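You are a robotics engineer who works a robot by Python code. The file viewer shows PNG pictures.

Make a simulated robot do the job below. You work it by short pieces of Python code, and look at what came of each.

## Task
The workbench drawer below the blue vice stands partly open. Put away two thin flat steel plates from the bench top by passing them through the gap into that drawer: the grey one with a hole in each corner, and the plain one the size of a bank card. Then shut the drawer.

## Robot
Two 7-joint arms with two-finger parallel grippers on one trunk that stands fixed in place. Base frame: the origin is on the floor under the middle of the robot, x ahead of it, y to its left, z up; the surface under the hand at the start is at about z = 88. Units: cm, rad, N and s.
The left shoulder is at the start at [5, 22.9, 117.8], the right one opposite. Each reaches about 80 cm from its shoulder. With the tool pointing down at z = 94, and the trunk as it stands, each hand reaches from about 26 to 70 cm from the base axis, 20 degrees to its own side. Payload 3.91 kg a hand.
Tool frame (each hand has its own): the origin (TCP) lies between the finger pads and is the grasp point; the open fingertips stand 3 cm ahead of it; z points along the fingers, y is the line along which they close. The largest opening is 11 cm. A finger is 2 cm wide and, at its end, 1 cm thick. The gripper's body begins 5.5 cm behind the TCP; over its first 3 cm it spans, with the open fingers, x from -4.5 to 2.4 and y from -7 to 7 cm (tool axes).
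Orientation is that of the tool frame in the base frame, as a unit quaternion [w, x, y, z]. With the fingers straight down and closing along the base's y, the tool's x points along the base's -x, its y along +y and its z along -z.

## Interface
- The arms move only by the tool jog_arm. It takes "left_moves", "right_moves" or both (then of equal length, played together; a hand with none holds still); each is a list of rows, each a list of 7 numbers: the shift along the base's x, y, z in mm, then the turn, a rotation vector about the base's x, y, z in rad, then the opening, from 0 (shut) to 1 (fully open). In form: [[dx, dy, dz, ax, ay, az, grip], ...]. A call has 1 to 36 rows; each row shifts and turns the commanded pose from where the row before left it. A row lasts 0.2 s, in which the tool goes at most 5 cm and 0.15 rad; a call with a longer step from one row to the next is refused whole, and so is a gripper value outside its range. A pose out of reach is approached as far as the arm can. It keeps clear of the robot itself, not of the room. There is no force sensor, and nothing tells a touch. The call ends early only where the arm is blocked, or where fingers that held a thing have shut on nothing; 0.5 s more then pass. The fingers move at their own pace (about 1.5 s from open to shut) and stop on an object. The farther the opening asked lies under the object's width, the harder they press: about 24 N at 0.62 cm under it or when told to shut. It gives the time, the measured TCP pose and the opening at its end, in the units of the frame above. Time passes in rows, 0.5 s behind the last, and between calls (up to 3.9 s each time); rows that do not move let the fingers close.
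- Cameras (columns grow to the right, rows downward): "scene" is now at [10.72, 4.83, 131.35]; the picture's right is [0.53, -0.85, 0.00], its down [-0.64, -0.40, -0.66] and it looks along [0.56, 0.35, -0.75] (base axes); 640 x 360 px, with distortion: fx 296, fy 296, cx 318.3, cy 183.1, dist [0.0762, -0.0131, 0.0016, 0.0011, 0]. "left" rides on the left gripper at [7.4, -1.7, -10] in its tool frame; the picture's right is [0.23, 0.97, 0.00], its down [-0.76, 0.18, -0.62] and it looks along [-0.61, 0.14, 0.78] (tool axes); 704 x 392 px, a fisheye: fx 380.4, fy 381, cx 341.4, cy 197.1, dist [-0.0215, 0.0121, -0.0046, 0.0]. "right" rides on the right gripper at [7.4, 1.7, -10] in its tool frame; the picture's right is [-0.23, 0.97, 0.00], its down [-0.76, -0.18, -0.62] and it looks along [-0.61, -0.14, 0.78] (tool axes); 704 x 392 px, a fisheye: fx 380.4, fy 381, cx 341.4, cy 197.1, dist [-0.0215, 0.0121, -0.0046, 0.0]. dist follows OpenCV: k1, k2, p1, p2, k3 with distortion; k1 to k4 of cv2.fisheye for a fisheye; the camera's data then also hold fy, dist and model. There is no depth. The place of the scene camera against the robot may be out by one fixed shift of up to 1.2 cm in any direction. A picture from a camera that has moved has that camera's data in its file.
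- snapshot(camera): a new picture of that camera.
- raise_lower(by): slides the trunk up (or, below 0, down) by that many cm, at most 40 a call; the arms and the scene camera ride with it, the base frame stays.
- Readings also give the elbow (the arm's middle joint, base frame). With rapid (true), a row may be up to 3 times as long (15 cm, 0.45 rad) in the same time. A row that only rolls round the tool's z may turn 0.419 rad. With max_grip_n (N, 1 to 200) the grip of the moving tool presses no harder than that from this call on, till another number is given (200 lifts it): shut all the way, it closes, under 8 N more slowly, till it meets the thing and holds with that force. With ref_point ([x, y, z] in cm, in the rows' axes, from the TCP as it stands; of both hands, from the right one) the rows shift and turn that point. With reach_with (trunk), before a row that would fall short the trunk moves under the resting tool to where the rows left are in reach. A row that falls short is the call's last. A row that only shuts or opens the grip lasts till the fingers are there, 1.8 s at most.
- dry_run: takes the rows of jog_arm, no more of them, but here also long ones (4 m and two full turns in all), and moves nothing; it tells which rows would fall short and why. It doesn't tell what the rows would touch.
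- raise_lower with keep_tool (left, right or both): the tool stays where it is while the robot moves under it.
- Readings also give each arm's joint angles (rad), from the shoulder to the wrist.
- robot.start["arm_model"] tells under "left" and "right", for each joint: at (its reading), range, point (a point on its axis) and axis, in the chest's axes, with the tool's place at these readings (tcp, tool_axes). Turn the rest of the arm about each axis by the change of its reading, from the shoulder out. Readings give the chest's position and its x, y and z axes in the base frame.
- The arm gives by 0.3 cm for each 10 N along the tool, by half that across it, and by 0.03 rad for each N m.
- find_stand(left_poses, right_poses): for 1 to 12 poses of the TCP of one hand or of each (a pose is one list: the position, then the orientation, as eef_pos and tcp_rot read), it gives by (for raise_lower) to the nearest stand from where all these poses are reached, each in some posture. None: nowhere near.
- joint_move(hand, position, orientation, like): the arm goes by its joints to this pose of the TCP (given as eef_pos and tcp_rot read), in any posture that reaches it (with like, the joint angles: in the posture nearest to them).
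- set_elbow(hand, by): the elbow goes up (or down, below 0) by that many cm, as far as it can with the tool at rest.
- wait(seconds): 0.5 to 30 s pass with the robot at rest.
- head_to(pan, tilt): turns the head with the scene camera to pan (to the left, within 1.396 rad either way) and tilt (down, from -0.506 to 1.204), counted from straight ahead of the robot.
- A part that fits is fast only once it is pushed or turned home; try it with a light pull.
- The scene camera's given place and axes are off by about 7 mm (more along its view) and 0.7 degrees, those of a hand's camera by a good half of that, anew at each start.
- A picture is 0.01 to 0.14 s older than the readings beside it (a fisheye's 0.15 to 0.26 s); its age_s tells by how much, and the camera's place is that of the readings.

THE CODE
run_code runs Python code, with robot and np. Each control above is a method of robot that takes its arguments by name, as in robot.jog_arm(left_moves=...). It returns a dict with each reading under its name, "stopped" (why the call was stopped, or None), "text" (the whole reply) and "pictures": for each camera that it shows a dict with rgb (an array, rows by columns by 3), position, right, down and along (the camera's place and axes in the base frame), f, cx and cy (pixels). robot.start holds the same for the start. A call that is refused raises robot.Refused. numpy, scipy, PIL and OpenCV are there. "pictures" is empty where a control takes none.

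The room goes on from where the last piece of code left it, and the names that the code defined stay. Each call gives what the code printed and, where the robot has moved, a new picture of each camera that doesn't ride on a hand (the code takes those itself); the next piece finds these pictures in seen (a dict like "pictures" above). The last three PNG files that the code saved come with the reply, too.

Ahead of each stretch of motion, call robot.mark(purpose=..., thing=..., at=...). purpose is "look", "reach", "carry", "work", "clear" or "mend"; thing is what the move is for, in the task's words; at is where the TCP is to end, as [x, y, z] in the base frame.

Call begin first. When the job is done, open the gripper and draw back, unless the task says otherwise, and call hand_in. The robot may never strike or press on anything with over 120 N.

Request:
begin()

```text
The code runs in /workdir/runs/start0.
time_s: 0.0
left_eef_pos: [30.68, 33.69, 113.25]
left_tcp_rot: [-0.001, 0.0, 1.0, -0.001]
left_gripper_width: 11.01
left_joint angles: [0.086, 2.033, 0.22, 2.196, 2.122, -1.536, 0.648]
left_elbow: [5.9, 50.4, 131.95]
right_eef_pos: [50.04, -34.46, 113.19]
right_tcp_rot: [-0.001, 0.0, 1.0, -0.001]
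right_gripper_width: 11.01
right_joint angles: [1.763, 0.937, -1.395, 1.433, -1.497, 1.913, -2.621]
right_elbow: [24.64, -46.62, 122.32]
trunk travel left (down, up): [-39.8, 10.5]
chest position: [-0.04, 0.05, 117.86]
chest axes: [[1.0, 0.0, 0.0], [0.0, 1.0, 0.0], [0.0, 0.0, 1.0]]
head pan, tilt: [0.555, 0.846]
at 0 s; pictures: scene
```

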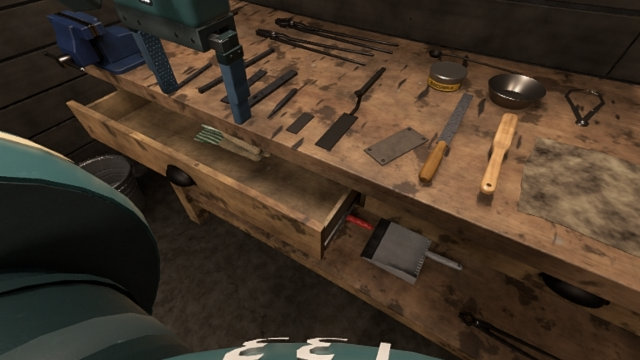

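```python
import cv2, json
from PIL import Image
print(robot.start.keys())
print(robot.start['arm_model'])
P={}
for c in ['scene','left','right']:
    r=robot.snapshot(camera=c)
    p=r['pictures'][c]; P[c]=p
    print(c,{k:v for k,v in p.items() if k!='rgb'})
    Image.fromarray(p['rgb']).resize((p['rgb'].shape[1]*2,p['rgb'].shape[0]*2),Image.LANCZOS).save(f'{c}.png')
```

```text
dict_keys(['stopped', 'text', 'time_s', 'left_eef_pos', 'left_tcp_rot', 'left_gripper_width', 'left_joint angles', 'left_elbow', 'right_eef_pos', 'right_tcp_rot', 'right_gripper_width', 'right_joint angles', 'right_elbow', 'trunk travel left (down, up)', 'chest position', 'chest axes', 'head pan, tilt', 'pictures', 'arm_model'])
{'left': {'at': [0.08535, 2.03418, 0.22009, 2.19562, 2.12249, -1.53537, 0.64717], 'range': [[-1.15192, 2.96706], [-0.40143, 2.56563], [-2.56563, 2.56563], [0.03491, 2.51327], [-2.86234, 2.86234], [-2.00713, 2.00713], [-3.00197, 3.00197]], 'point': [[5.0, 16.46, 0.0], [5.0, 22.9, 0.0], [4.65, 31.22, 4.14], [5.73, 50.44, 14.36], [14.44, 45.99, 15.07], [30.71, 33.7, 14.35], [30.71, 33.7, 8.85]], 'axis': [[0.0, -1.0, 0.0], [0.9964, 0.0, 0.0853], [0.0381, -0.8946, -0.4453], [0.292, 0.4361, -0.8512], [-0.7974, 0.6025, 0.0352], [-0.6029, -0.7979, 0.0001], [-0.0001, 0.0002, 1.0]], 'slides': [False, False, False, False, False, False, False], 'tcp': [30.71, 33.7, -4.65], 'tool_axes': [[-1.0, -0.0002, -0.0001], [-0.0002, 1.0, -0.0002], [0.0001, -0.0002, -1.0]]}, 'right': {'at': [1.76243, 0.93689, -1.39522, 1.43379, -1.49837, 1.91218, -2.62079], 'range': [[-1.15192, 2.96706], [-0.40143, 2.56563], [-2.56563, 2.56563], [0.03491, 2.51327], [-2.86234, 2.86234], [-2.00713, 2.00713], [-3.00197, 3.00197]], 'point': [[5.0, -16.46, 0.0], [5.0, -22.9, 0.0], [10.41, -30.39, 1.05], [24.51, -46.71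, 4.14], [33.32, -43.98, 7.5], [50.0, -34.44, 14.33], [50.0, -34.44, 8.83]], 'axis': [[0.0, -1.0, 0.0], [0.1905, 0.0, -0.9817], [0.5814, -0.8058, 0.1128], [-0.3258, -0.1035, 0.9398], [0.818, 0.4676, 0.3351], [-0.4964, 0.8681, 0.0005], [0.0, 0.0006, -1.0]], 'slides': [False, False, False, False, False, False, False], 'tcp': [50.0, -34.43, -4.67], 'tool_axes': [[-1.0, 0.0013, 0.0], [0.0013, 1.0, 0.0006], [0.0, 0.0006, -1.0]]}}
scene {'position': array([ 10.72,   4.83, 131.35]), 'right': array([ 0.5272, -0.8498,  0.    ]), 'down': array([-0.6369, -0.3951, -0.662 ]), 'along': array([ 0.5626,  0.349 , -0.7495]), 'f': 296.0, 'cx': 318.3, 'cy': 183.1, 'fy': 296.0, 'dist': array([ 0.0762, -0.0131,  0.0016,  0.0011,  0.    ]), 'model': 'radial', 'age_s': 0.025}
left {'position': array([ 23.42,  31.86, 123.18]), 'right': array([-2.265e-01,  9.740e-01, -7.000e-04]), 'down': array([0.7614, 0.1775, 0.6235]), 'along': array([ 0.6074,  0.1407, -0.7819]), 'f': 380.4, 'cx': 341.4, 'cy': 197.1, 'fy': 381.0, 'dist': array([-0.0215,  0.0121, -0.0046,  0.    ]), 'model': 'fisheye', 'age_s': 0.228}
right {'position': array([ 42.67, -32.59, 123.27]), 'right': array([0.229 , 0.9734, 0.0024]), 'down': array([ 0.7613, -0.1806,  0.6228]), 'along': array([ 0.6067, -0.1407, -0.7823]), 'f': 380.4, 'cx': 341.4, 'cy': 197.1, 'fy': 381.0, 'dist': array([-0.0215,  0.0121, -0.0046,  0.    ]), 'model': 'fisheye', 'age_s': 0.23}
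at 0 s; pictures: scene.png, left.png, right.png
```

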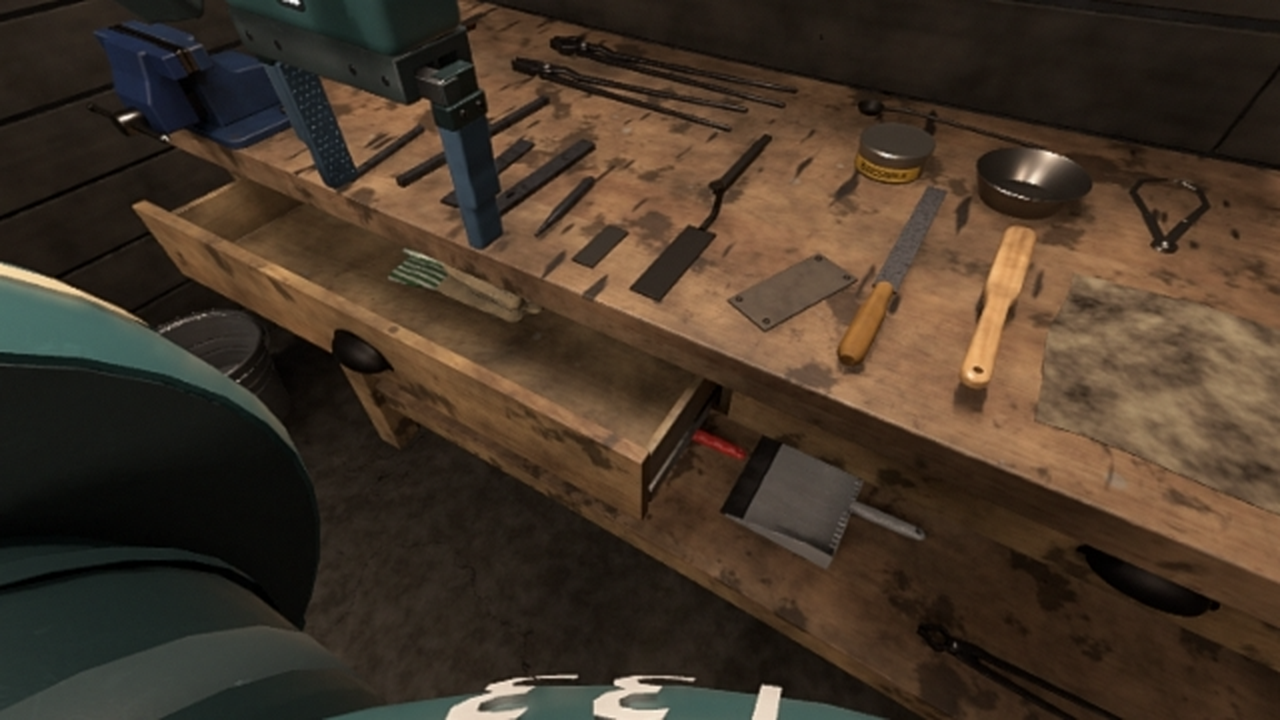

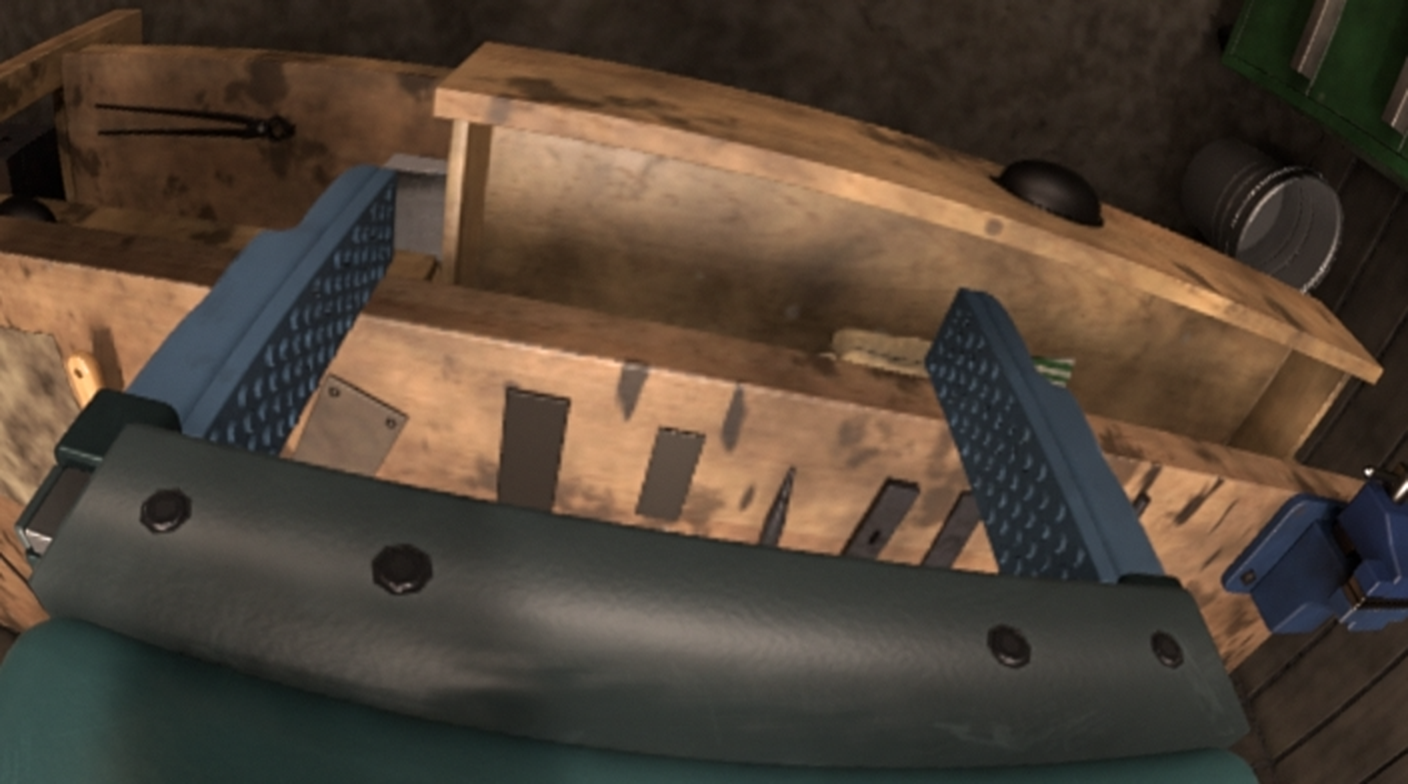

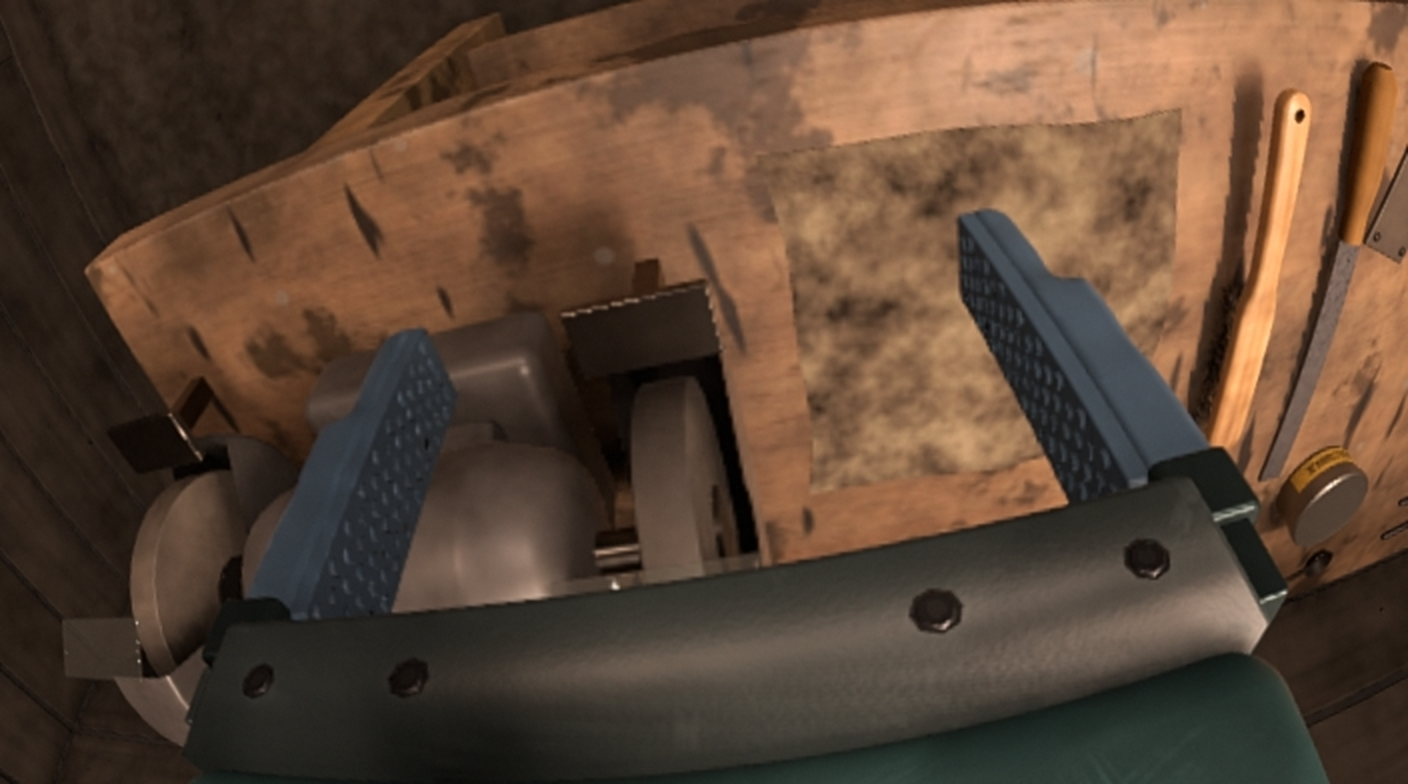

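```python
def ray(p,u,v):
    K=np.array([[p['f'],0,p['cx']],[0,p['fy'],p['cy']],[0,0,1]])
    pt=np.array([[[u,v]]],float)
    if p['model']=='fisheye': n=cv2.fisheye.undistortPoints(pt,K,np.array(p['dist'],float))[0,0]
    else: n=cv2.undistortPoints(pt,K,np.array(p['dist'],float))[0,0]
    d=n[0]*np.array(p['right'])+n[1]*np.array(p['down'])+np.array(p['along'])
    return np.array(p['position']),d/np.linalg.norm(d)
def onz(p,u,v,z):
    o,d=ray(p,u,v); return o+d*(z-o[2])/d[2]
def onx(p,u,v,x):
    o,d=ray(p,u,v); return o+d*(x-o[0])/d[0]
def proj(p,X):
    X=np.atleast_2d(np.array(X,float))-p['position']
    c=np.stack([X@p['right'],X@p['down'],X@p['along']],1)
    K=np.array([[p['f'],0,p['cx']],[0,p['fy'],p['cy']],[0,0,1]])
    if p['model']=='fisheye': r=cv2.fisheye.projectPoints(c[:,None,:],np.zeros(3),np.zeros(3),K,np.array(p['dist'],float))[0]
    else: r=cv2.projectPoints(c,np.zeros(3),np.zeros(3),K,np.array(p['dist'],float))[0]
    return r[:,0,:]
def tri(*obs):
    A=np.zeros((3,3));b=np.zeros(3);R=[]
    for p,u,v in obs:
        o,d=ray(p,u,v);M=np.eye(3)-np.outer(d,d);A+=M;b+=M@o;R.append((o,M))
    X=np.linalg.solve(A,b)
    return X,[round(float(np.linalg.norm(M@(X-o))),2) for o,M in R]
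def crop(p,x0,y0,x1,y1,s,name,gain=1.0,grid=True):
    im=Image.fromarray(np.clip(p['rgb'][y0:y1,x0:x1].astype(float)*gain,0,255).astype(np.uint8)).resize(((x1-x0)*s,(y1-y0)*s),Image.BICUBIC)
    a=np.array(im)
    if grid:
        st=10 if s>=6 else 20
        for x in range((x0+st-1)//st*st,x1,st):
            X=int((x-x0+.5)*s); cv2.line(a,(X,0),(X,8),(0,255,255),1); cv2.putText(a,str(x),(X-12,20),0,.38,(0,255,255),1)
            for y in range((y0+st-1)//st*st,y1,st):
                cv2.circle(a,(X,int((y-y0+.5)*s)),1,(0,255,255),-1)
        for y in range((y0+st-1)//st*st,y1,st):
            Y=int((y-y0+.5)*s); cv2.line(a,(0,Y),(8,Y),(0,255,255),1); cv2.putText(a,str(y),(10,Y+4),0,.38,(0,255,255),1)
    Image.fromarray(a).save(name)
crop(P['scene'],270,90,450,270,6,'a.png',1.4)
crop(P['left'],130,130,380,290,5,'b.png',1.1)
crop(P['left'],190,10,330,160,6,'c.png',1.1)
```

```text
at 0 s; pictures: a.png, b.png, c.png
```

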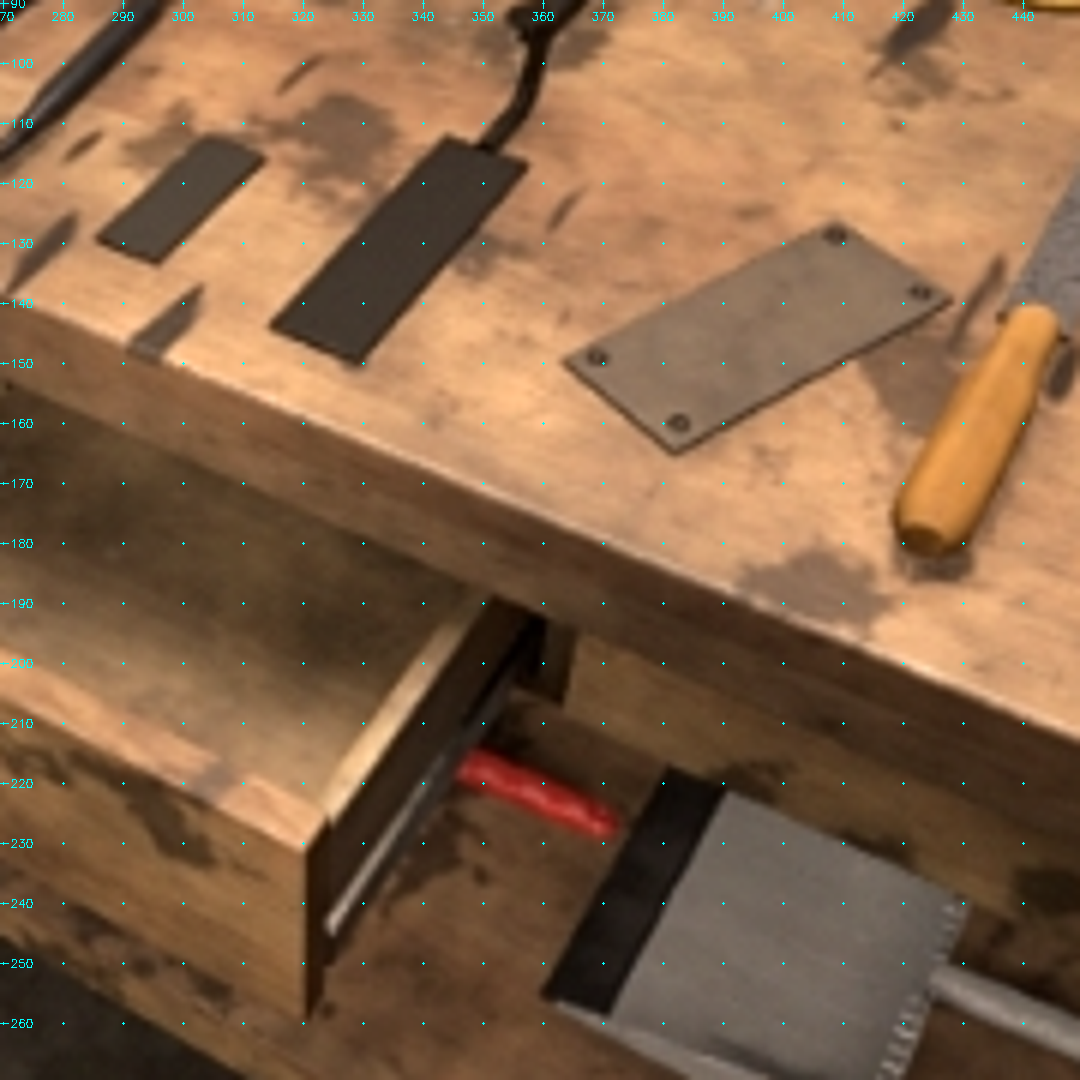

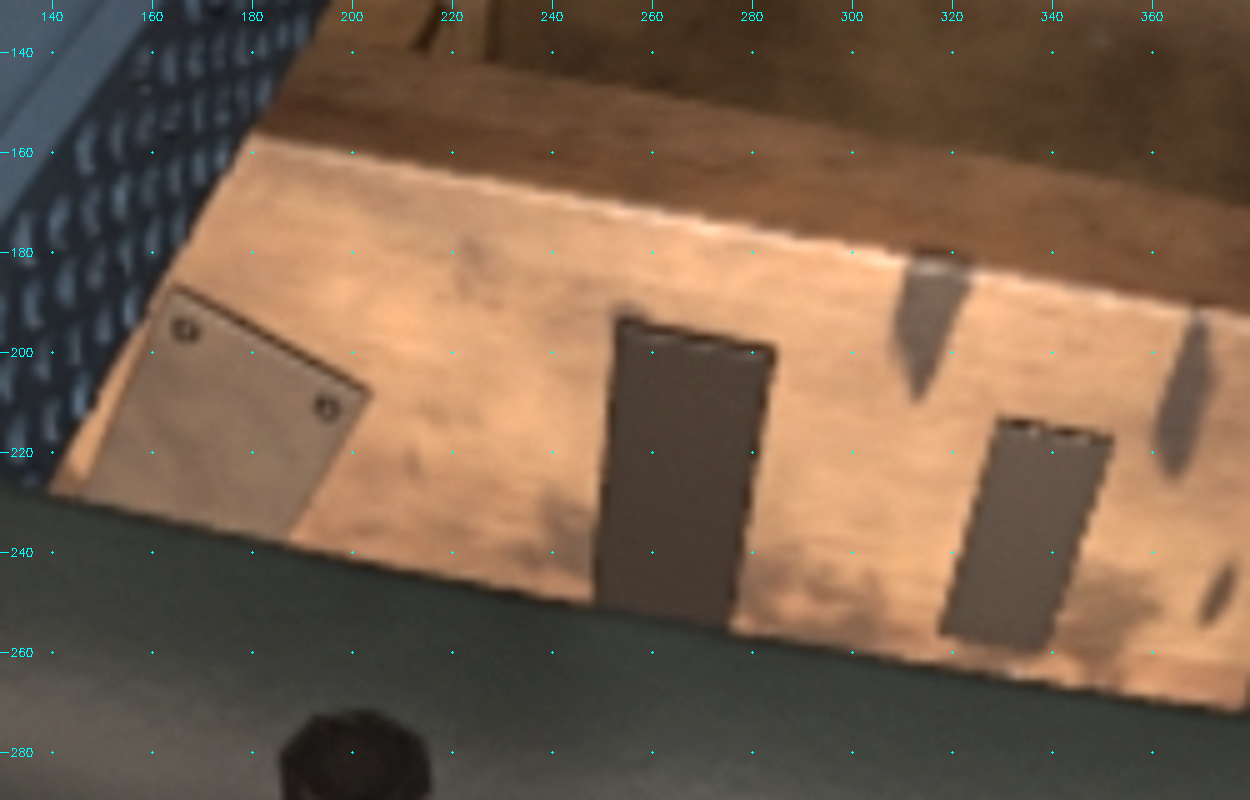

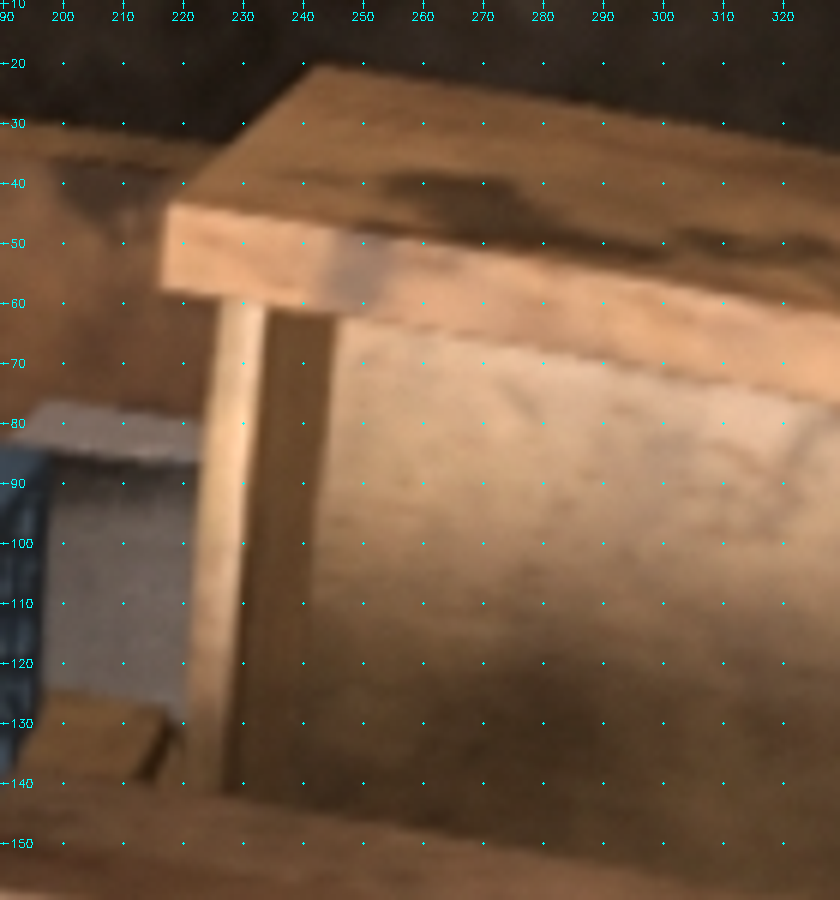

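```python
np.set_printoptions(precision=2,suppress=True)
S,L,R=P['scene'],P['left'],P['right']
pairs={'small nearR':((295.5,133.5),(329.5,213.3)),'small nearL':((285.3,129.5),(352.5,216.5)),'small farR':((314,115.7),(317.3,256.3)),'small farL':((304,112),(338.8,260)),
'trowel nearR':((329,150.3),(253,192.5)),'trowel nearL':((314.3,144),(285,198.5)),
'big nearR':((382,165),(164.3,186.5)),'big nearL':((363.3,149.7),(204,208)),'hole R':((382.6,160),(166.7,195.6)),'hole L':((369,149),(195,211.2)),
'drawer front top R':((320,231),(217.7,43.3)),'drawer front bot R':((320.5,259),(243,20)), 'stain':((294,149.5),(317.5,182.5))}
for k,(a,b) in pairs.items():
    print(k,tri((S,*a),(L,*b)),onz(S,*a,88),onz(L,*b,88))
print('big far',onz(S,408.5,126,88),onz(S,428.3,139.5,88))
print('edge S',[onz(S,*a,88) for a in [(270,139.5),(350,170),(449,212.5)]])
print('edge L',[onz(L,*a,88) for a in [(181,157),(260,172),(379,193)]])
print('edge R',[onz(R,*a,88) for a in [(45,134),(380,19),(600,1)]])
print('file',onz(S,424,180,89),onz(S,442,142,89))
crop(R,624,10,704,150,8,'a.png',1.3)
crop(L,400,60,704,260,4,'b.png',1.3)
crop(S,40,70,290,220,5,'c.png',1.5)
```

```text
small nearR (array([53.3 , 37.32, 88.19]), [0.07, 0.07]) [53.38 37.44 88.  ] [53.55 37.34 88.  ]
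small nearL (array([53.27, 40.19, 88.11]), [0.04, 0.04]) [53.32 40.27 88.  ] [53.42 40.22 88.  ]
small farR (array([61.11, 37.28, 88.3 ]), [0.08, 0.08]) [61.33 37.46 88.  ] [61.55 37.32 88.  ]
small farL (array([61.3 , 40.3 , 88.15]), [0.1, 0.1]) [61.31 40.37 88.  ] [61.61 40.35 88.  ]
trowel nearR (array([52.09, 27.8 , 88.45]), [0.0, 0.0]) [52.53 28.04 88.  ] [52.46 27.75 88.  ]
trowel nearL (array([52.29, 31.67, 88.28]), [0.02, 0.02]) [52.59 31.85 88.  ] [52.49 31.67 88.  ]
big nearR (array([53.81, 16.37, 88.48]), [0.07, 0.07]) [54.39 16.51 88.  ] [54.14 16.19 88.  ]
big nearL (array([56.13, 21.67, 88.38]), [0.04, 0.04]) [56.59 21.83 88.  ] [56.44 21.57 88.  ]
hole R (array([54.89, 16.77, 88.82]), [0.05, 0.05]) [55.82 17.   88.  ] [55.57 16.43 88.  ]
hole L (array([56.55, 20.58, 88.81]), [0.02, 0.02]) [57.44 20.88 88.  ] [57.3  20.32 88.  ]
drawer front top R (array([36.85, 20.77, 82.74]), [0.13, 0.13]) [34.15 19.02 88.  ] [34.99 22.26 88.  ]
drawer front bot R (array([36.87, 20.8 , 71.14]), [0.34, 0.34]) [29.8  16.26 88.  ] [32.29 24.48 88.  ]
stain (array([49.55, 35.11, 87.34]), [0.18, 0.18]) [48.75 34.63 88.  ] [49.28 35.03 88.  ]
big far [69.42 16.54 88.  ] [67.08 11.11 88.  ]
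edge S [array([48.63, 41.08, 88.  ]), array([49.67, 21.42, 88.  ]), array([49.57,  1.7 , 88.  ])]
edge L [array([49.18, 18.65, 88.  ]), array([49.29, 28.3 , 88.  ]), array([49.14, 42.36, 88.  ])]
edge R [array([ 50.7 , -74.46,  88.  ]), array([ 50.51, -30.7 ,  88.  ]), array([50.87, -6.77, 88.  ])]
file [53.82  7.84 89.  ] [66.47  8.25 89.  ]
at 0 s; pictures: a.png, b.png, c.png
```

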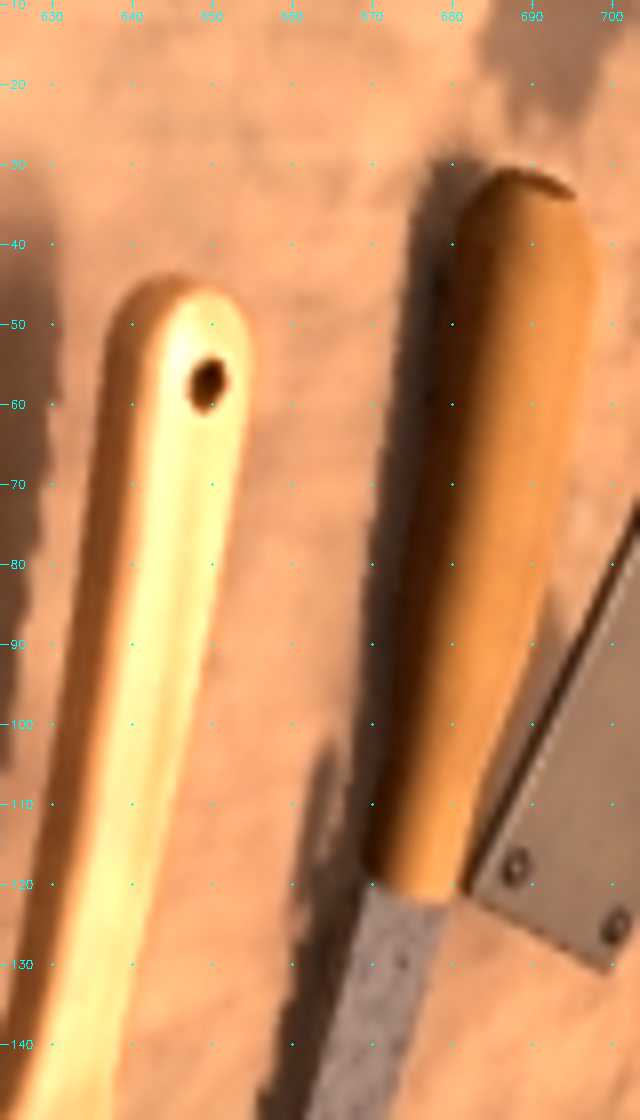

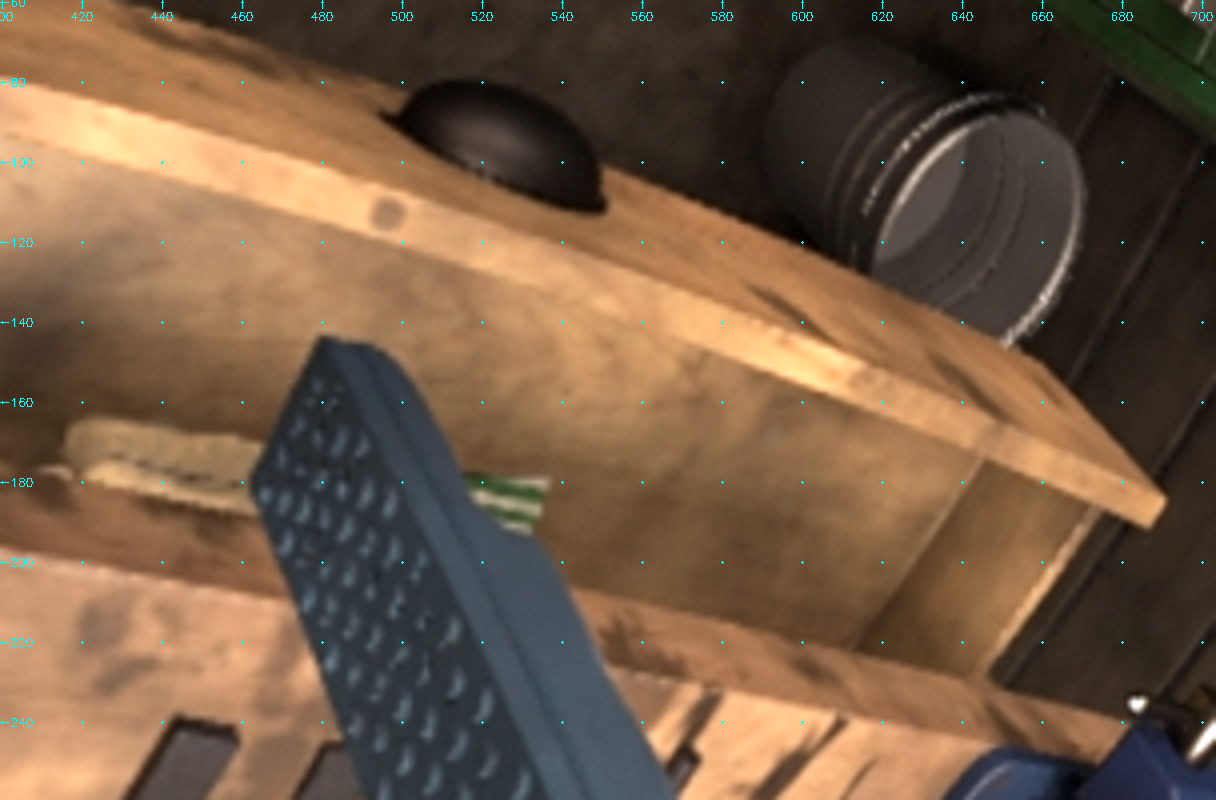

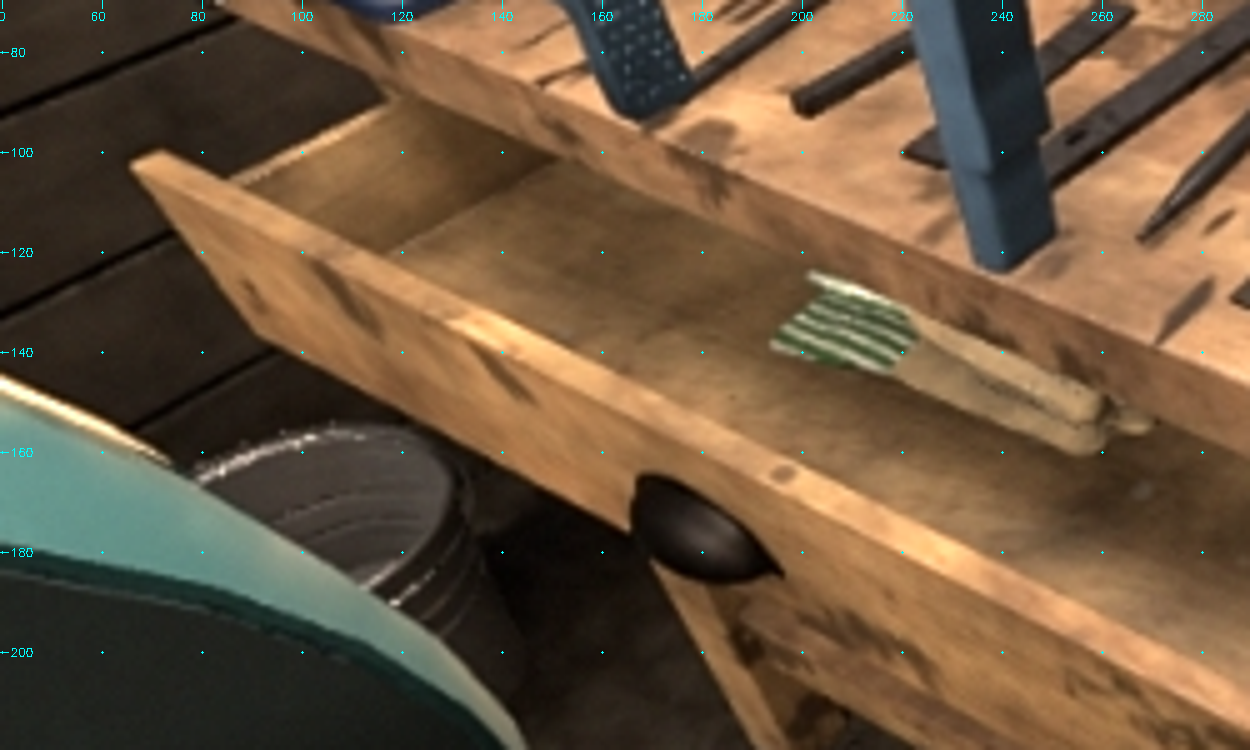

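```python
def ortho(p,x0,x1,y0,y1,z,s,name=None,gain=1.3):
    xs=np.arange(x1,x0,-1/s); ys=np.arange(y1,y0,-1/s)
    X,Y=np.meshgrid(xs,ys,indexing='ij')
    pts=np.stack([X.ravel(),Y.ravel(),np.full(X.size,z)],1)
    uv=proj(p,pts).astype(np.float32)
    bad=((pts-p['position'])@p['along'])<1
    uv[bad]=-10
    im=cv2.remap(p['rgb'],uv[:,0].reshape(X.shape),uv[:,1].reshape(X.shape),cv2.INTER_CUBIC)
    im=np.clip(im*gain,0,255).astype(np.uint8)
    st=5 if s>=12 else 10
    if s>=30: st=2
    for x in range(int(np.ceil(x0/st))*st,int(x1)+1,st):
        cv2.putText(im,str(x),(2,int((x1-x)*s)+4),0,.4,(0,255,255),1)
        for y in range(int(np.ceil(y0/st))*st,int(y1)+1,st):
            cv2.circle(im,(int(round((y1-y)*s)),int(round((x1-x)*s))),1,(0,255,255),-1)
    for y in range(int(np.ceil(y0/st))*st,int(y1)+1,st):
        cv2.putText(im,str(y),(int((y1-y)*s)-8,12),0,.4,(0,255,255),1)
    if name: Image.fromarray(im).save(name)
    return im
ortho(S,40,120,-25,115,88,10,'a.png',1.5)
crop(S,150,0,350,140,6,'b.png',1.6)
crop(L,360,210,620,320,5,'c.png',1.2)
```

```text
at 0 s; pictures: a.png, b.png, c.png
```

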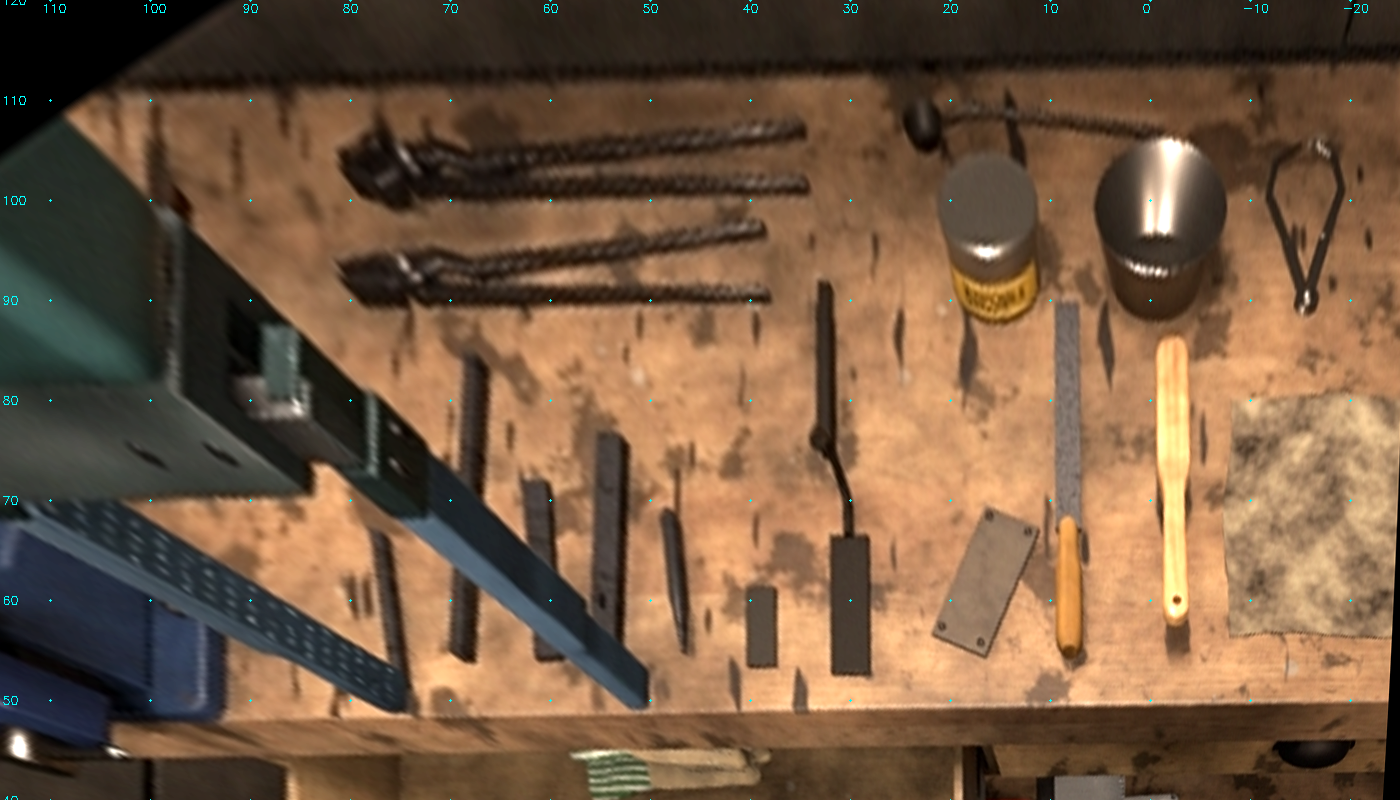

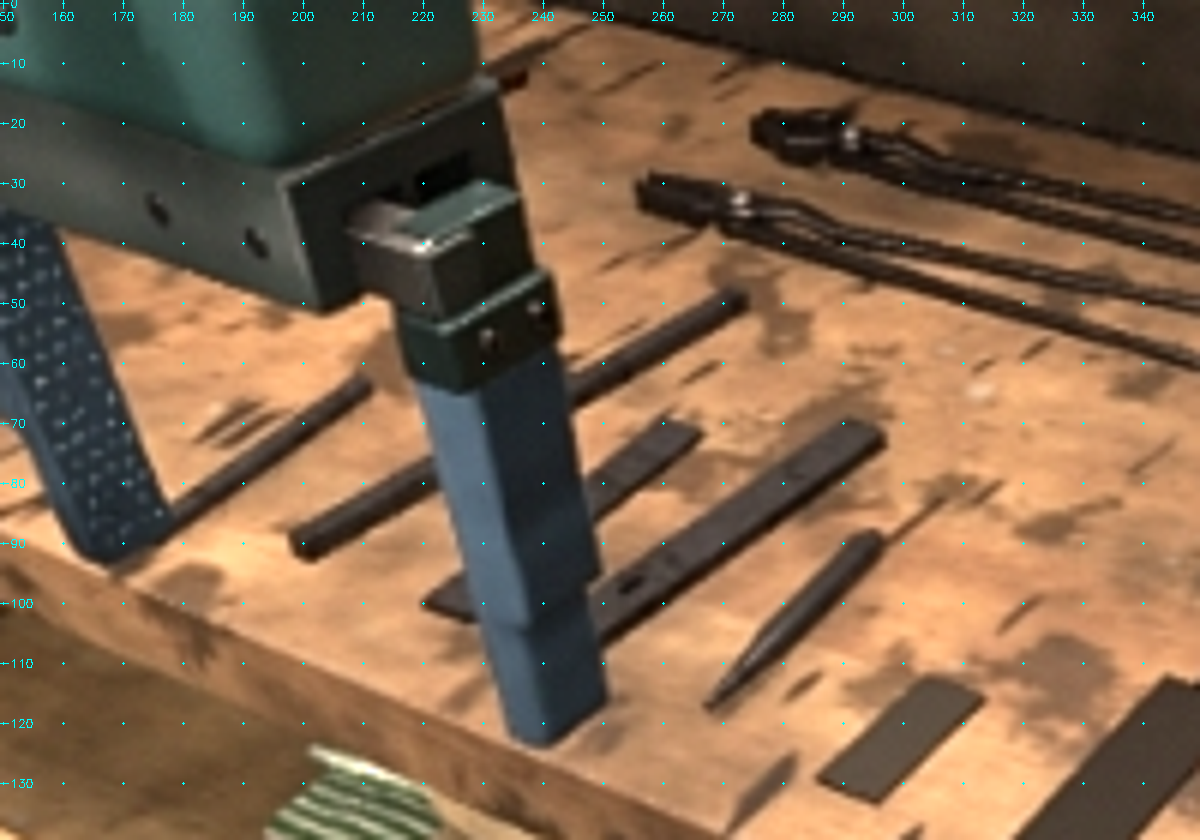

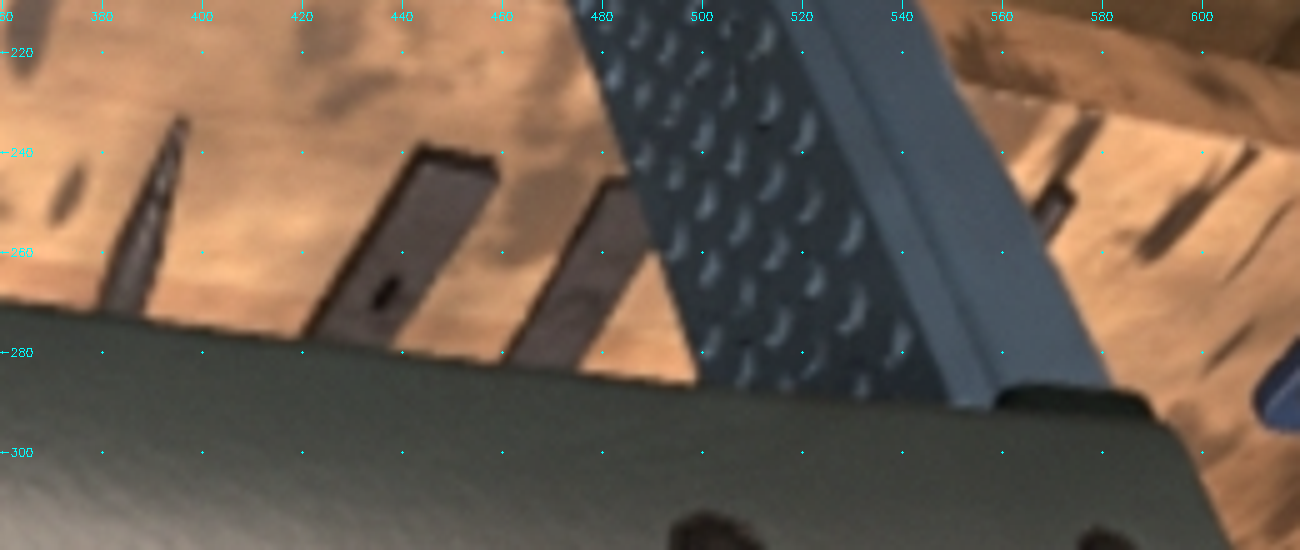

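```python
pairs={'spot floor':((268,167.7),(349.7,137)),'cuff':((193.7,138.5),(537,179)),'dot on front':((196.3,164.3),(496.3,112.7)),
'front top L outer':((65.5,102.5),(691.5,184)),'front top L inner':((72,99.5),(687.5,191.8)),'front top R inner':((324,225.5),(216,57.5)),'glove tip':((260,158),(416,168))}
for k,(a,b) in pairs.items(): print(k,tri((S,*a),(L,*b)))
print('bench underside',onx(L,260,147.7,49.3),onx(L,340,162,49.3),onx(S,351,188.5,49.6),onx(S,300,166,49.2))
print('front inner',onz(L,300,72,82.7),onz(L,300,56.5,82.7),onz(L,500,123.5,82.7),onz(L,500,107.5,82.7))
print('right wall top',onz(L,226,60,81.5),onz(L,233.5,61,81.5),onz(L,220,140,81.5),onz(L,227,140,81.5))
for z in (72,73,74): print('right wall floor',z,onz(L,245.5,64,z),onz(L,241,110,z))
from scipy.spatial.transform import Rotation as Rot
def q2R(q): return Rot.from_quat([q[1],q[2],q[3],q[0]])
def R2q(r):
    x,y,z,w=r.as_quat(); return [w,x,y,z]
R0=q2R([0,0,1,0])
def ori(yaw=0,pitch=0,roll=0): return Rot.from_euler('z',yaw,degrees=True)*Rot.from_euler('y',pitch,degrees=True)*Rot.from_euler('x',roll,degrees=True)*R0
r=robot.dry_run(left_moves=[[(57.9-30.68)*10,(17.9-33.69)*10,(97-113.25)*10,0,0,np.radians(-22.7),.8],[0,0,-60,0,0,0,.8],[0,0,30,0,0,0,.5],[-200,140,0,0,0,np.radians(22.7),.5],[0,0,-30,0,.4,0,.5],[50,0,-70,0,-.4,0,.5],[0,0,-80,0,0,0,.5]])
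print(r['text'])
crop(S,330,170,640,330,4,'a.png',2.0)
```

```text
spot floor (array([43.45, 37.62, 85.75]), [0.38, 0.38])
cuff (array([52.02, 76.56, 70.02]), [0.0, 0.0])
dot on front (array([37.88, 55.32, 81.75]), [0.02, 0.02])
front top L outer (array([ 37.99, 110.49,  78.53]), [0.33, 0.33])
front top L inner (array([ 40.38, 112.52,  77.59]), [0.41, 0.41])
front top R inner (array([38.49, 20.77, 82.66]), [0.01, 0.01])
glove tip (array([54.17, 51.44, 72.52]), [0.05, 0.05])
bench underside [49.3  27.39 82.94] [49.3  37.67 82.79] [49.6  20.66 82.74] [49.2  33.64 83.06]
front inner [38.54 30.6  82.7 ] [36.72 30.26 82.7 ] [38.77 55.95 82.7 ] [36.71 54.97 82.7 ]
right wall top [39.04 21.71 81.5 ] [39.03 22.63 81.5 ] [50.13 21.79 81.5 ] [49.95 22.75 81.5 ]
right wall floor 72 [42.76 22.34 72.  ] [50.25 22.48 72.  ]
right wall floor 73 [42.39 22.53 73.  ] [49.73 22.67 73.  ]
right wall floor 74 [42.01 22.71 74.  ] [49.2  22.85 74.  ]
left hand would fall short: row 1, 2, 3, 4, 7 (row 1: joint 1, 2 at its end (1 is at the shoulder); short by 6.5 cm and 0.07 rad; another posture of the arm reaches the last pose; with reach_with the robot looks for a place from which the rows are in reach)
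at 0 s; pictures: scene, a.png
```

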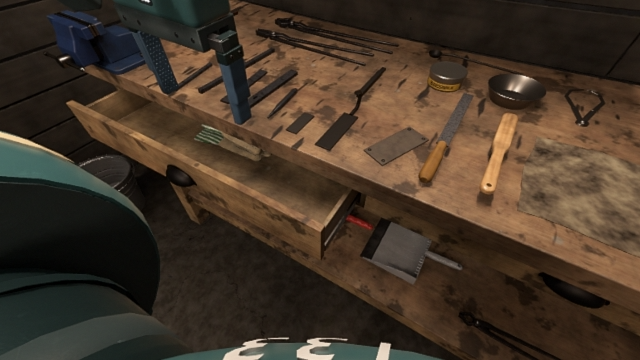

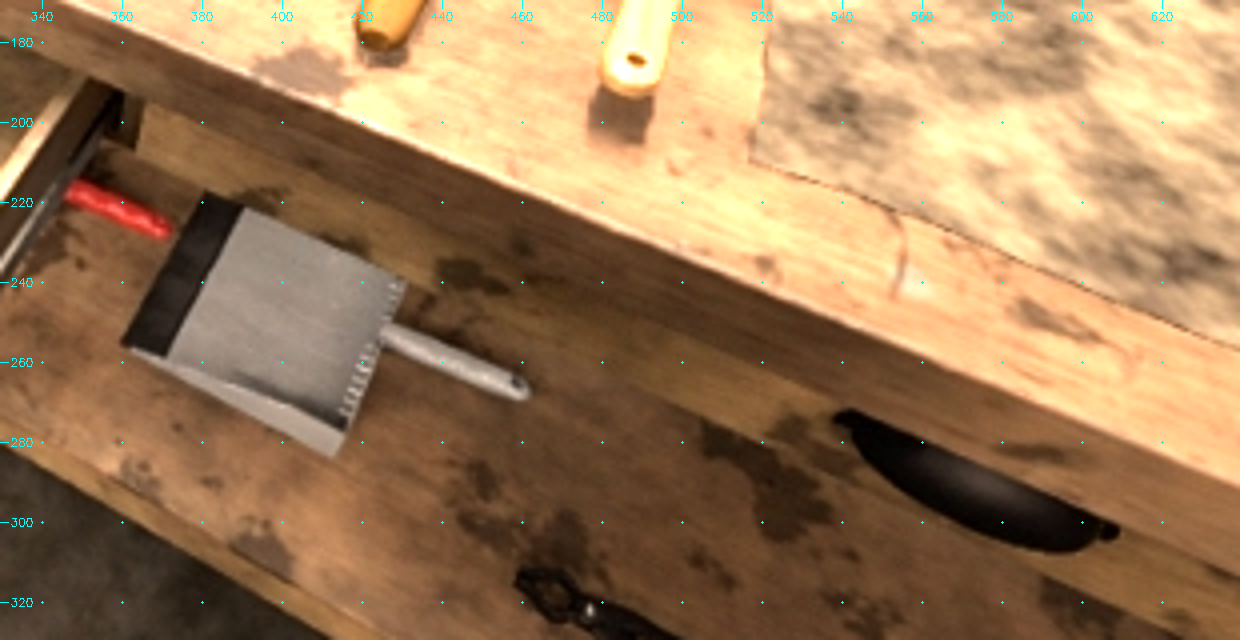

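```python
from scipy.optimize import least_squares
AM=robot.start['arm_model']
def fk(q,hand='left',chest=np.array([-0.04,0.05,117.86]),full=False):
    m=AM[hand];Rm=np.eye(3);t=np.zeros(3);pts=[]
    for i in range(7):
        p=np.array(m['point'][i]);a=np.array(m['axis'][i]);a=a/np.linalg.norm(a)
        pts.append(Rm@p+t+chest)
        Ri=Rot.from_rotvec(a*(q[i]-m['at'][i])).as_matrix()
        t=t+Rm@(p-Ri@p);Rm=Rm@Ri
    pos=Rm@np.array(m['tcp'])+t+chest;Rt=Rm@np.array(m['tool_axes']).T
    return (pos,Rt,np.array(pts)) if full else (pos,Rt)
def ik(pos,rot,q0,hand='left',cz=117.86,w=0.02,wm=0.0):
    rg=np.array(AM[hand]['range']);ch=np.array([-0.04,0.05,cz]);q0=np.clip(q0,rg[:,0]+1e-3,rg[:,1]-1e-3)
    mid=rg.mean(1);half=(rg[:,1]-rg[:,0])/2
    def f(q):
        p,Rt=fk(q,hand,ch)
        return np.r_[p-pos,20*(Rot.from_matrix(Rt)*rot.inv()).as_rotvec(),w*(q-q0),wm*((q-mid)/half)**3]
    s=least_squares(f,q0,bounds=(rg[:,0],rg[:,1]))
    return s.x,np.linalg.norm(s.fun[:6])
rng=np.random.default_rng(0);rg=np.array(AM['left']['range'])
qs=np.array(robot.start['left_joint angles'])
for cz in (117.86,110):
    sol=[]
    for i in range(14):
        q,e=ik(np.array([57.9,17.9,91]),ori(-22.7),qs if i==0 else rng.uniform(rg[:,0],rg[:,1]),cz=cz,w=.002,wm=0.1)
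        if e<.1 and not any(np.abs(q-s).max()<.2 for s in sol): sol.append(q);print(cz,i,q,fk(q,chest=np.array([0,0,cz]),full=True)[2][3])
poses=[[57.9,17.9,98,-22.7,0],[57.9,17.9,91,-22.7,0],[42,32,95,0,0],[40,32,89,0,25],[43,32,84,0,0],[43,32,75.5,0,0],[56,38.8,91,0,0],[43,41,75.5,0,0]]
print(robot.find_stand(left_poses=[p[:3]+R2q(ori(p[3],p[4])) for p in poses])['text'])
```

```text
117.86 5 [ 0.9   0.07 -0.3   1.12 -2.84  1.97  3.  ] [ 30.37  24.48 100.  ]
117.86 6 [ 1.49  0.45 -1.7   1.12 -1.56  1.39 -2.86] [ 33.62  34.72 115.32]
117.86 9 [ 1.43  0.46 -1.59  1.12  1.5  -1.44  0.28] [ 33.42  34.81 113.93]
110 1 [ 1.62  0.47 -1.66  1.16  1.64 -1.52  0.29] [ 33.47  35.28 111.26]
by: 0.0
at 0 s; pictures: scene
```

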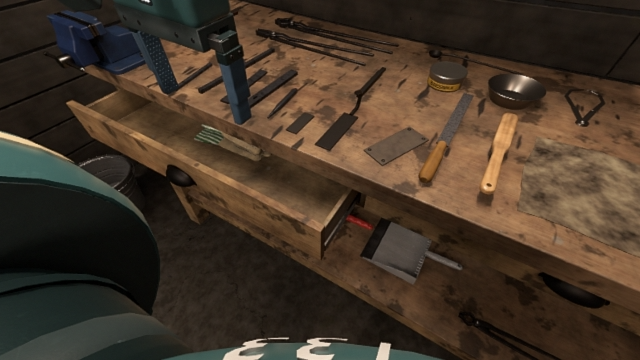

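```python
for like in ([1.43,.46,-1.59,1.12,1.5,-1.44,.28],[1.2,.5,-1.1,1.2,1.2,-1.44,.28]):
    qg,e=ik(np.array([52,19.5,102]),ori(-22.7),np.array(like));print('goal',qg,e)
    for t in np.linspace(0,1,9):
        p,Rt,pts=fk(qs+(qg-qs)*t,full=True);print(round(t,2),p,Rt[:,2],pts[3])
q=np.array([1.43,.46,-1.59,1.12,1.5,-1.44,.28])
for p in poses+[[33,45,82,0,-45],[50,45,80,0,-60],[50,45,77,0,-90],[33,45,80,0,-60]]:
    q,e=ik(np.array(p[:3]),ori(p[3],p[4]),q);print(p,q,round(e,2),fk(q,full=True)[2][3])
```

```text
goal [ 1.61  0.66 -1.52  1.5   1.59 -1.64  0.45] 1.441576188581151e-05
0.0 [ 30.66  33.75 113.21] [ 0. -0. -1.] [  5.68  50.51 132.19]
0.12 [ 32.28  36.87 111.75] [ 0.05 -0.14 -0.99] [  4.46  52.65 126.97]
0.25 [ 34.29  38.23 109.13] [ 0.08 -0.26 -0.96] [  5.23  53.78 121.67]
0.38 [ 36.96  37.52 106.08] [ 0.07 -0.36 -0.93] [  7.88  53.87 117.05]
0.5 [ 40.13  34.88 103.35] [ 0.03 -0.42 -0.91] [ 12.02  52.92 113.74]
0.62 [ 43.4   30.9  101.45] [-0.02 -0.41 -0.91] [ 17.05  51.   112.2 ]
0.75 [ 46.45  26.43 100.55] [-0.06 -0.34 -0.94] [ 22.29  48.2  112.63]
0.88 [ 49.24  22.39 100.68] [-0.06 -0.2  -0.98] [ 27.01  44.65 114.96]
1.0 [ 52.   19.5 102. ] [-0. -0. -1.] [ 30.58  40.49 118.87]
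goal [ 1.34  0.61 -1.12  1.5   1.35 -1.87  0.42] 1.1593824463939725e-05
0.0 [ 30.66  33.75 113.21] [ 0. -0. -1.] [  5.68  50.51 132.19]
0.12 [ 32.41  37.19 112.02] [ 0.06 -0.1  -0.99] [  4.79  52.68 126.87]
0.25 [ 34.39  39.16 109.61] [ 0.08 -0.2  -0.98] [  5.6   53.8  121.45]
0.38 [ 36.92  39.27 106.61] [ 0.08 -0.27 -0.96] [  8.06  53.83 116.51]
0.5 [ 39.98  37.46 103.73] [ 0.05 -0.32 -0.95] [ 11.88  52.78 112.6 ]
0.62 [ 43.32  34.01 101.58] [ 0.01 -0.32 -0.95] [ 16.64  50.68 110.11]
0.75 [ 46.59  29.45 100.51] [-0.03 -0.27 -0.96] [ 21.77  47.63 109.3 ]
0.88 [ 49.52  24.43 100.65] [-0.04 -0.16 -0.99] [ 26.72  43.76 110.18]
1.0 [ 52.   19.5 102. ] [-0. -0. -1.] [ 30.91  39.21 112.59]
[57.9, 17.9, 98, -22.7, 0] [ 1.55  0.48 -1.55  1.16  1.55 -1.57  0.29] 0.0 [ 33.43  35.37 117.18]
[57.9, 17.9, 91, -22.7, 0] [ 1.43  0.46 -1.59  1.12  1.5  -1.44  0.28] 0.0 [ 33.38  34.86 113.94]
[42, 32, 95, 0, 0] [ 1.47  1.18 -1.57  1.92  1.5  -1.49  0.74] 0.0 [ 18.66  50.8  116.44]
[40, 32, 89, 0, 25] [ 1.36  0.98 -1.64  1.59  1.7  -1.68  0.62] 0.0 [ 23.43  47.58 113.7 ]
[43, 32, 84, 0, 0] [ 1.26  1.08 -1.65  1.77  1.35 -1.26  0.73] 0.0 [ 20.46  49.38 112.69]
[43, 32, 75.5, 0, 0] [ 1.11  0.98 -1.7   1.59  1.27 -1.08  0.71] 0.0 [ 21.89  47.53 109.24]
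[56, 38.8, 91, 0, 0] [ 1.4   0.84 -1.54  1.11  1.52 -1.43  0.27] 0.0 [ 26.83  44.72 114.23]
[43, 41, 75.5, 0, 0] [ 1.09  1.1  -1.67  1.46  1.39 -1.03  0.42] 0.0 [ 18.96  49.65 110.35]
[33, 45, 82, 0, -45] [ 1.74  1.84 -2.57  2.07 -0.06 -0.34  1.4 ] 0.0 [ -1.77  53.14 115.  ]
[50, 45, 80, 0, -60] [ 1.27  1.22 -2.19  1.57 -0.81 -0.51  2.53] 0.0 [ 16.2   51.53 113.18]
[50, 45, 77, 0, -90] [ 0.89  0.94 -2.14  1.16 -1.19 -1.2   3.  ] 0.0 [ 19.58  47.02 104.74]
[33, 45, 80, 0, -60] [ 0.93  1.57 -2.11  1.94 -1.14 -0.74  2.58] 0.0 [  5.66  53.96 116.06]
at 0 s; pictures: none, as the robot has not moved
```

```python
LOG=[]
def st(r):
    global cur
    cur=r;print(r['stopped'],r['time_s'],r['left_eef_pos'],r['left_tcp_rot'],r['left_gripper_width'],r['left_joint angles'],r['chest position'])
def snap(c,name=None,s=2):
    p=robot.snapshot(camera=c)['pictures'][c];LOG.append((c,p))
    if name: Image.fromarray(p['rgb']).resize((p['rgb'].shape[1]*s,p['rgb'].shape[0]*s),Image.LANCZOS).save(name)
    return p
robot.mark(purpose='reach',thing='grey steel plate with a hole in each corner',at=[57.9,17.9,91])
r=robot.joint_move(hand='left',position=[52.5,20.2,102],orientation=R2q(ori(-22.7)),like=[1.55,.63,-1.42,1.48,1.53,-1.69,.44]);st(r)
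L1=snap('left','a.png');S1=snap('scene','b.png')
```

```text
None 3.4 [52.42, 20.21, 101.97] [0.001, 0.196, 0.981, -0.001] 11.01 [1.555, 0.668, -1.438, 1.485, 1.548, -1.689, 0.421] [-0.09, 0.06, 117.67]
at 3 s; pictures: scene, a.png, b.png
```

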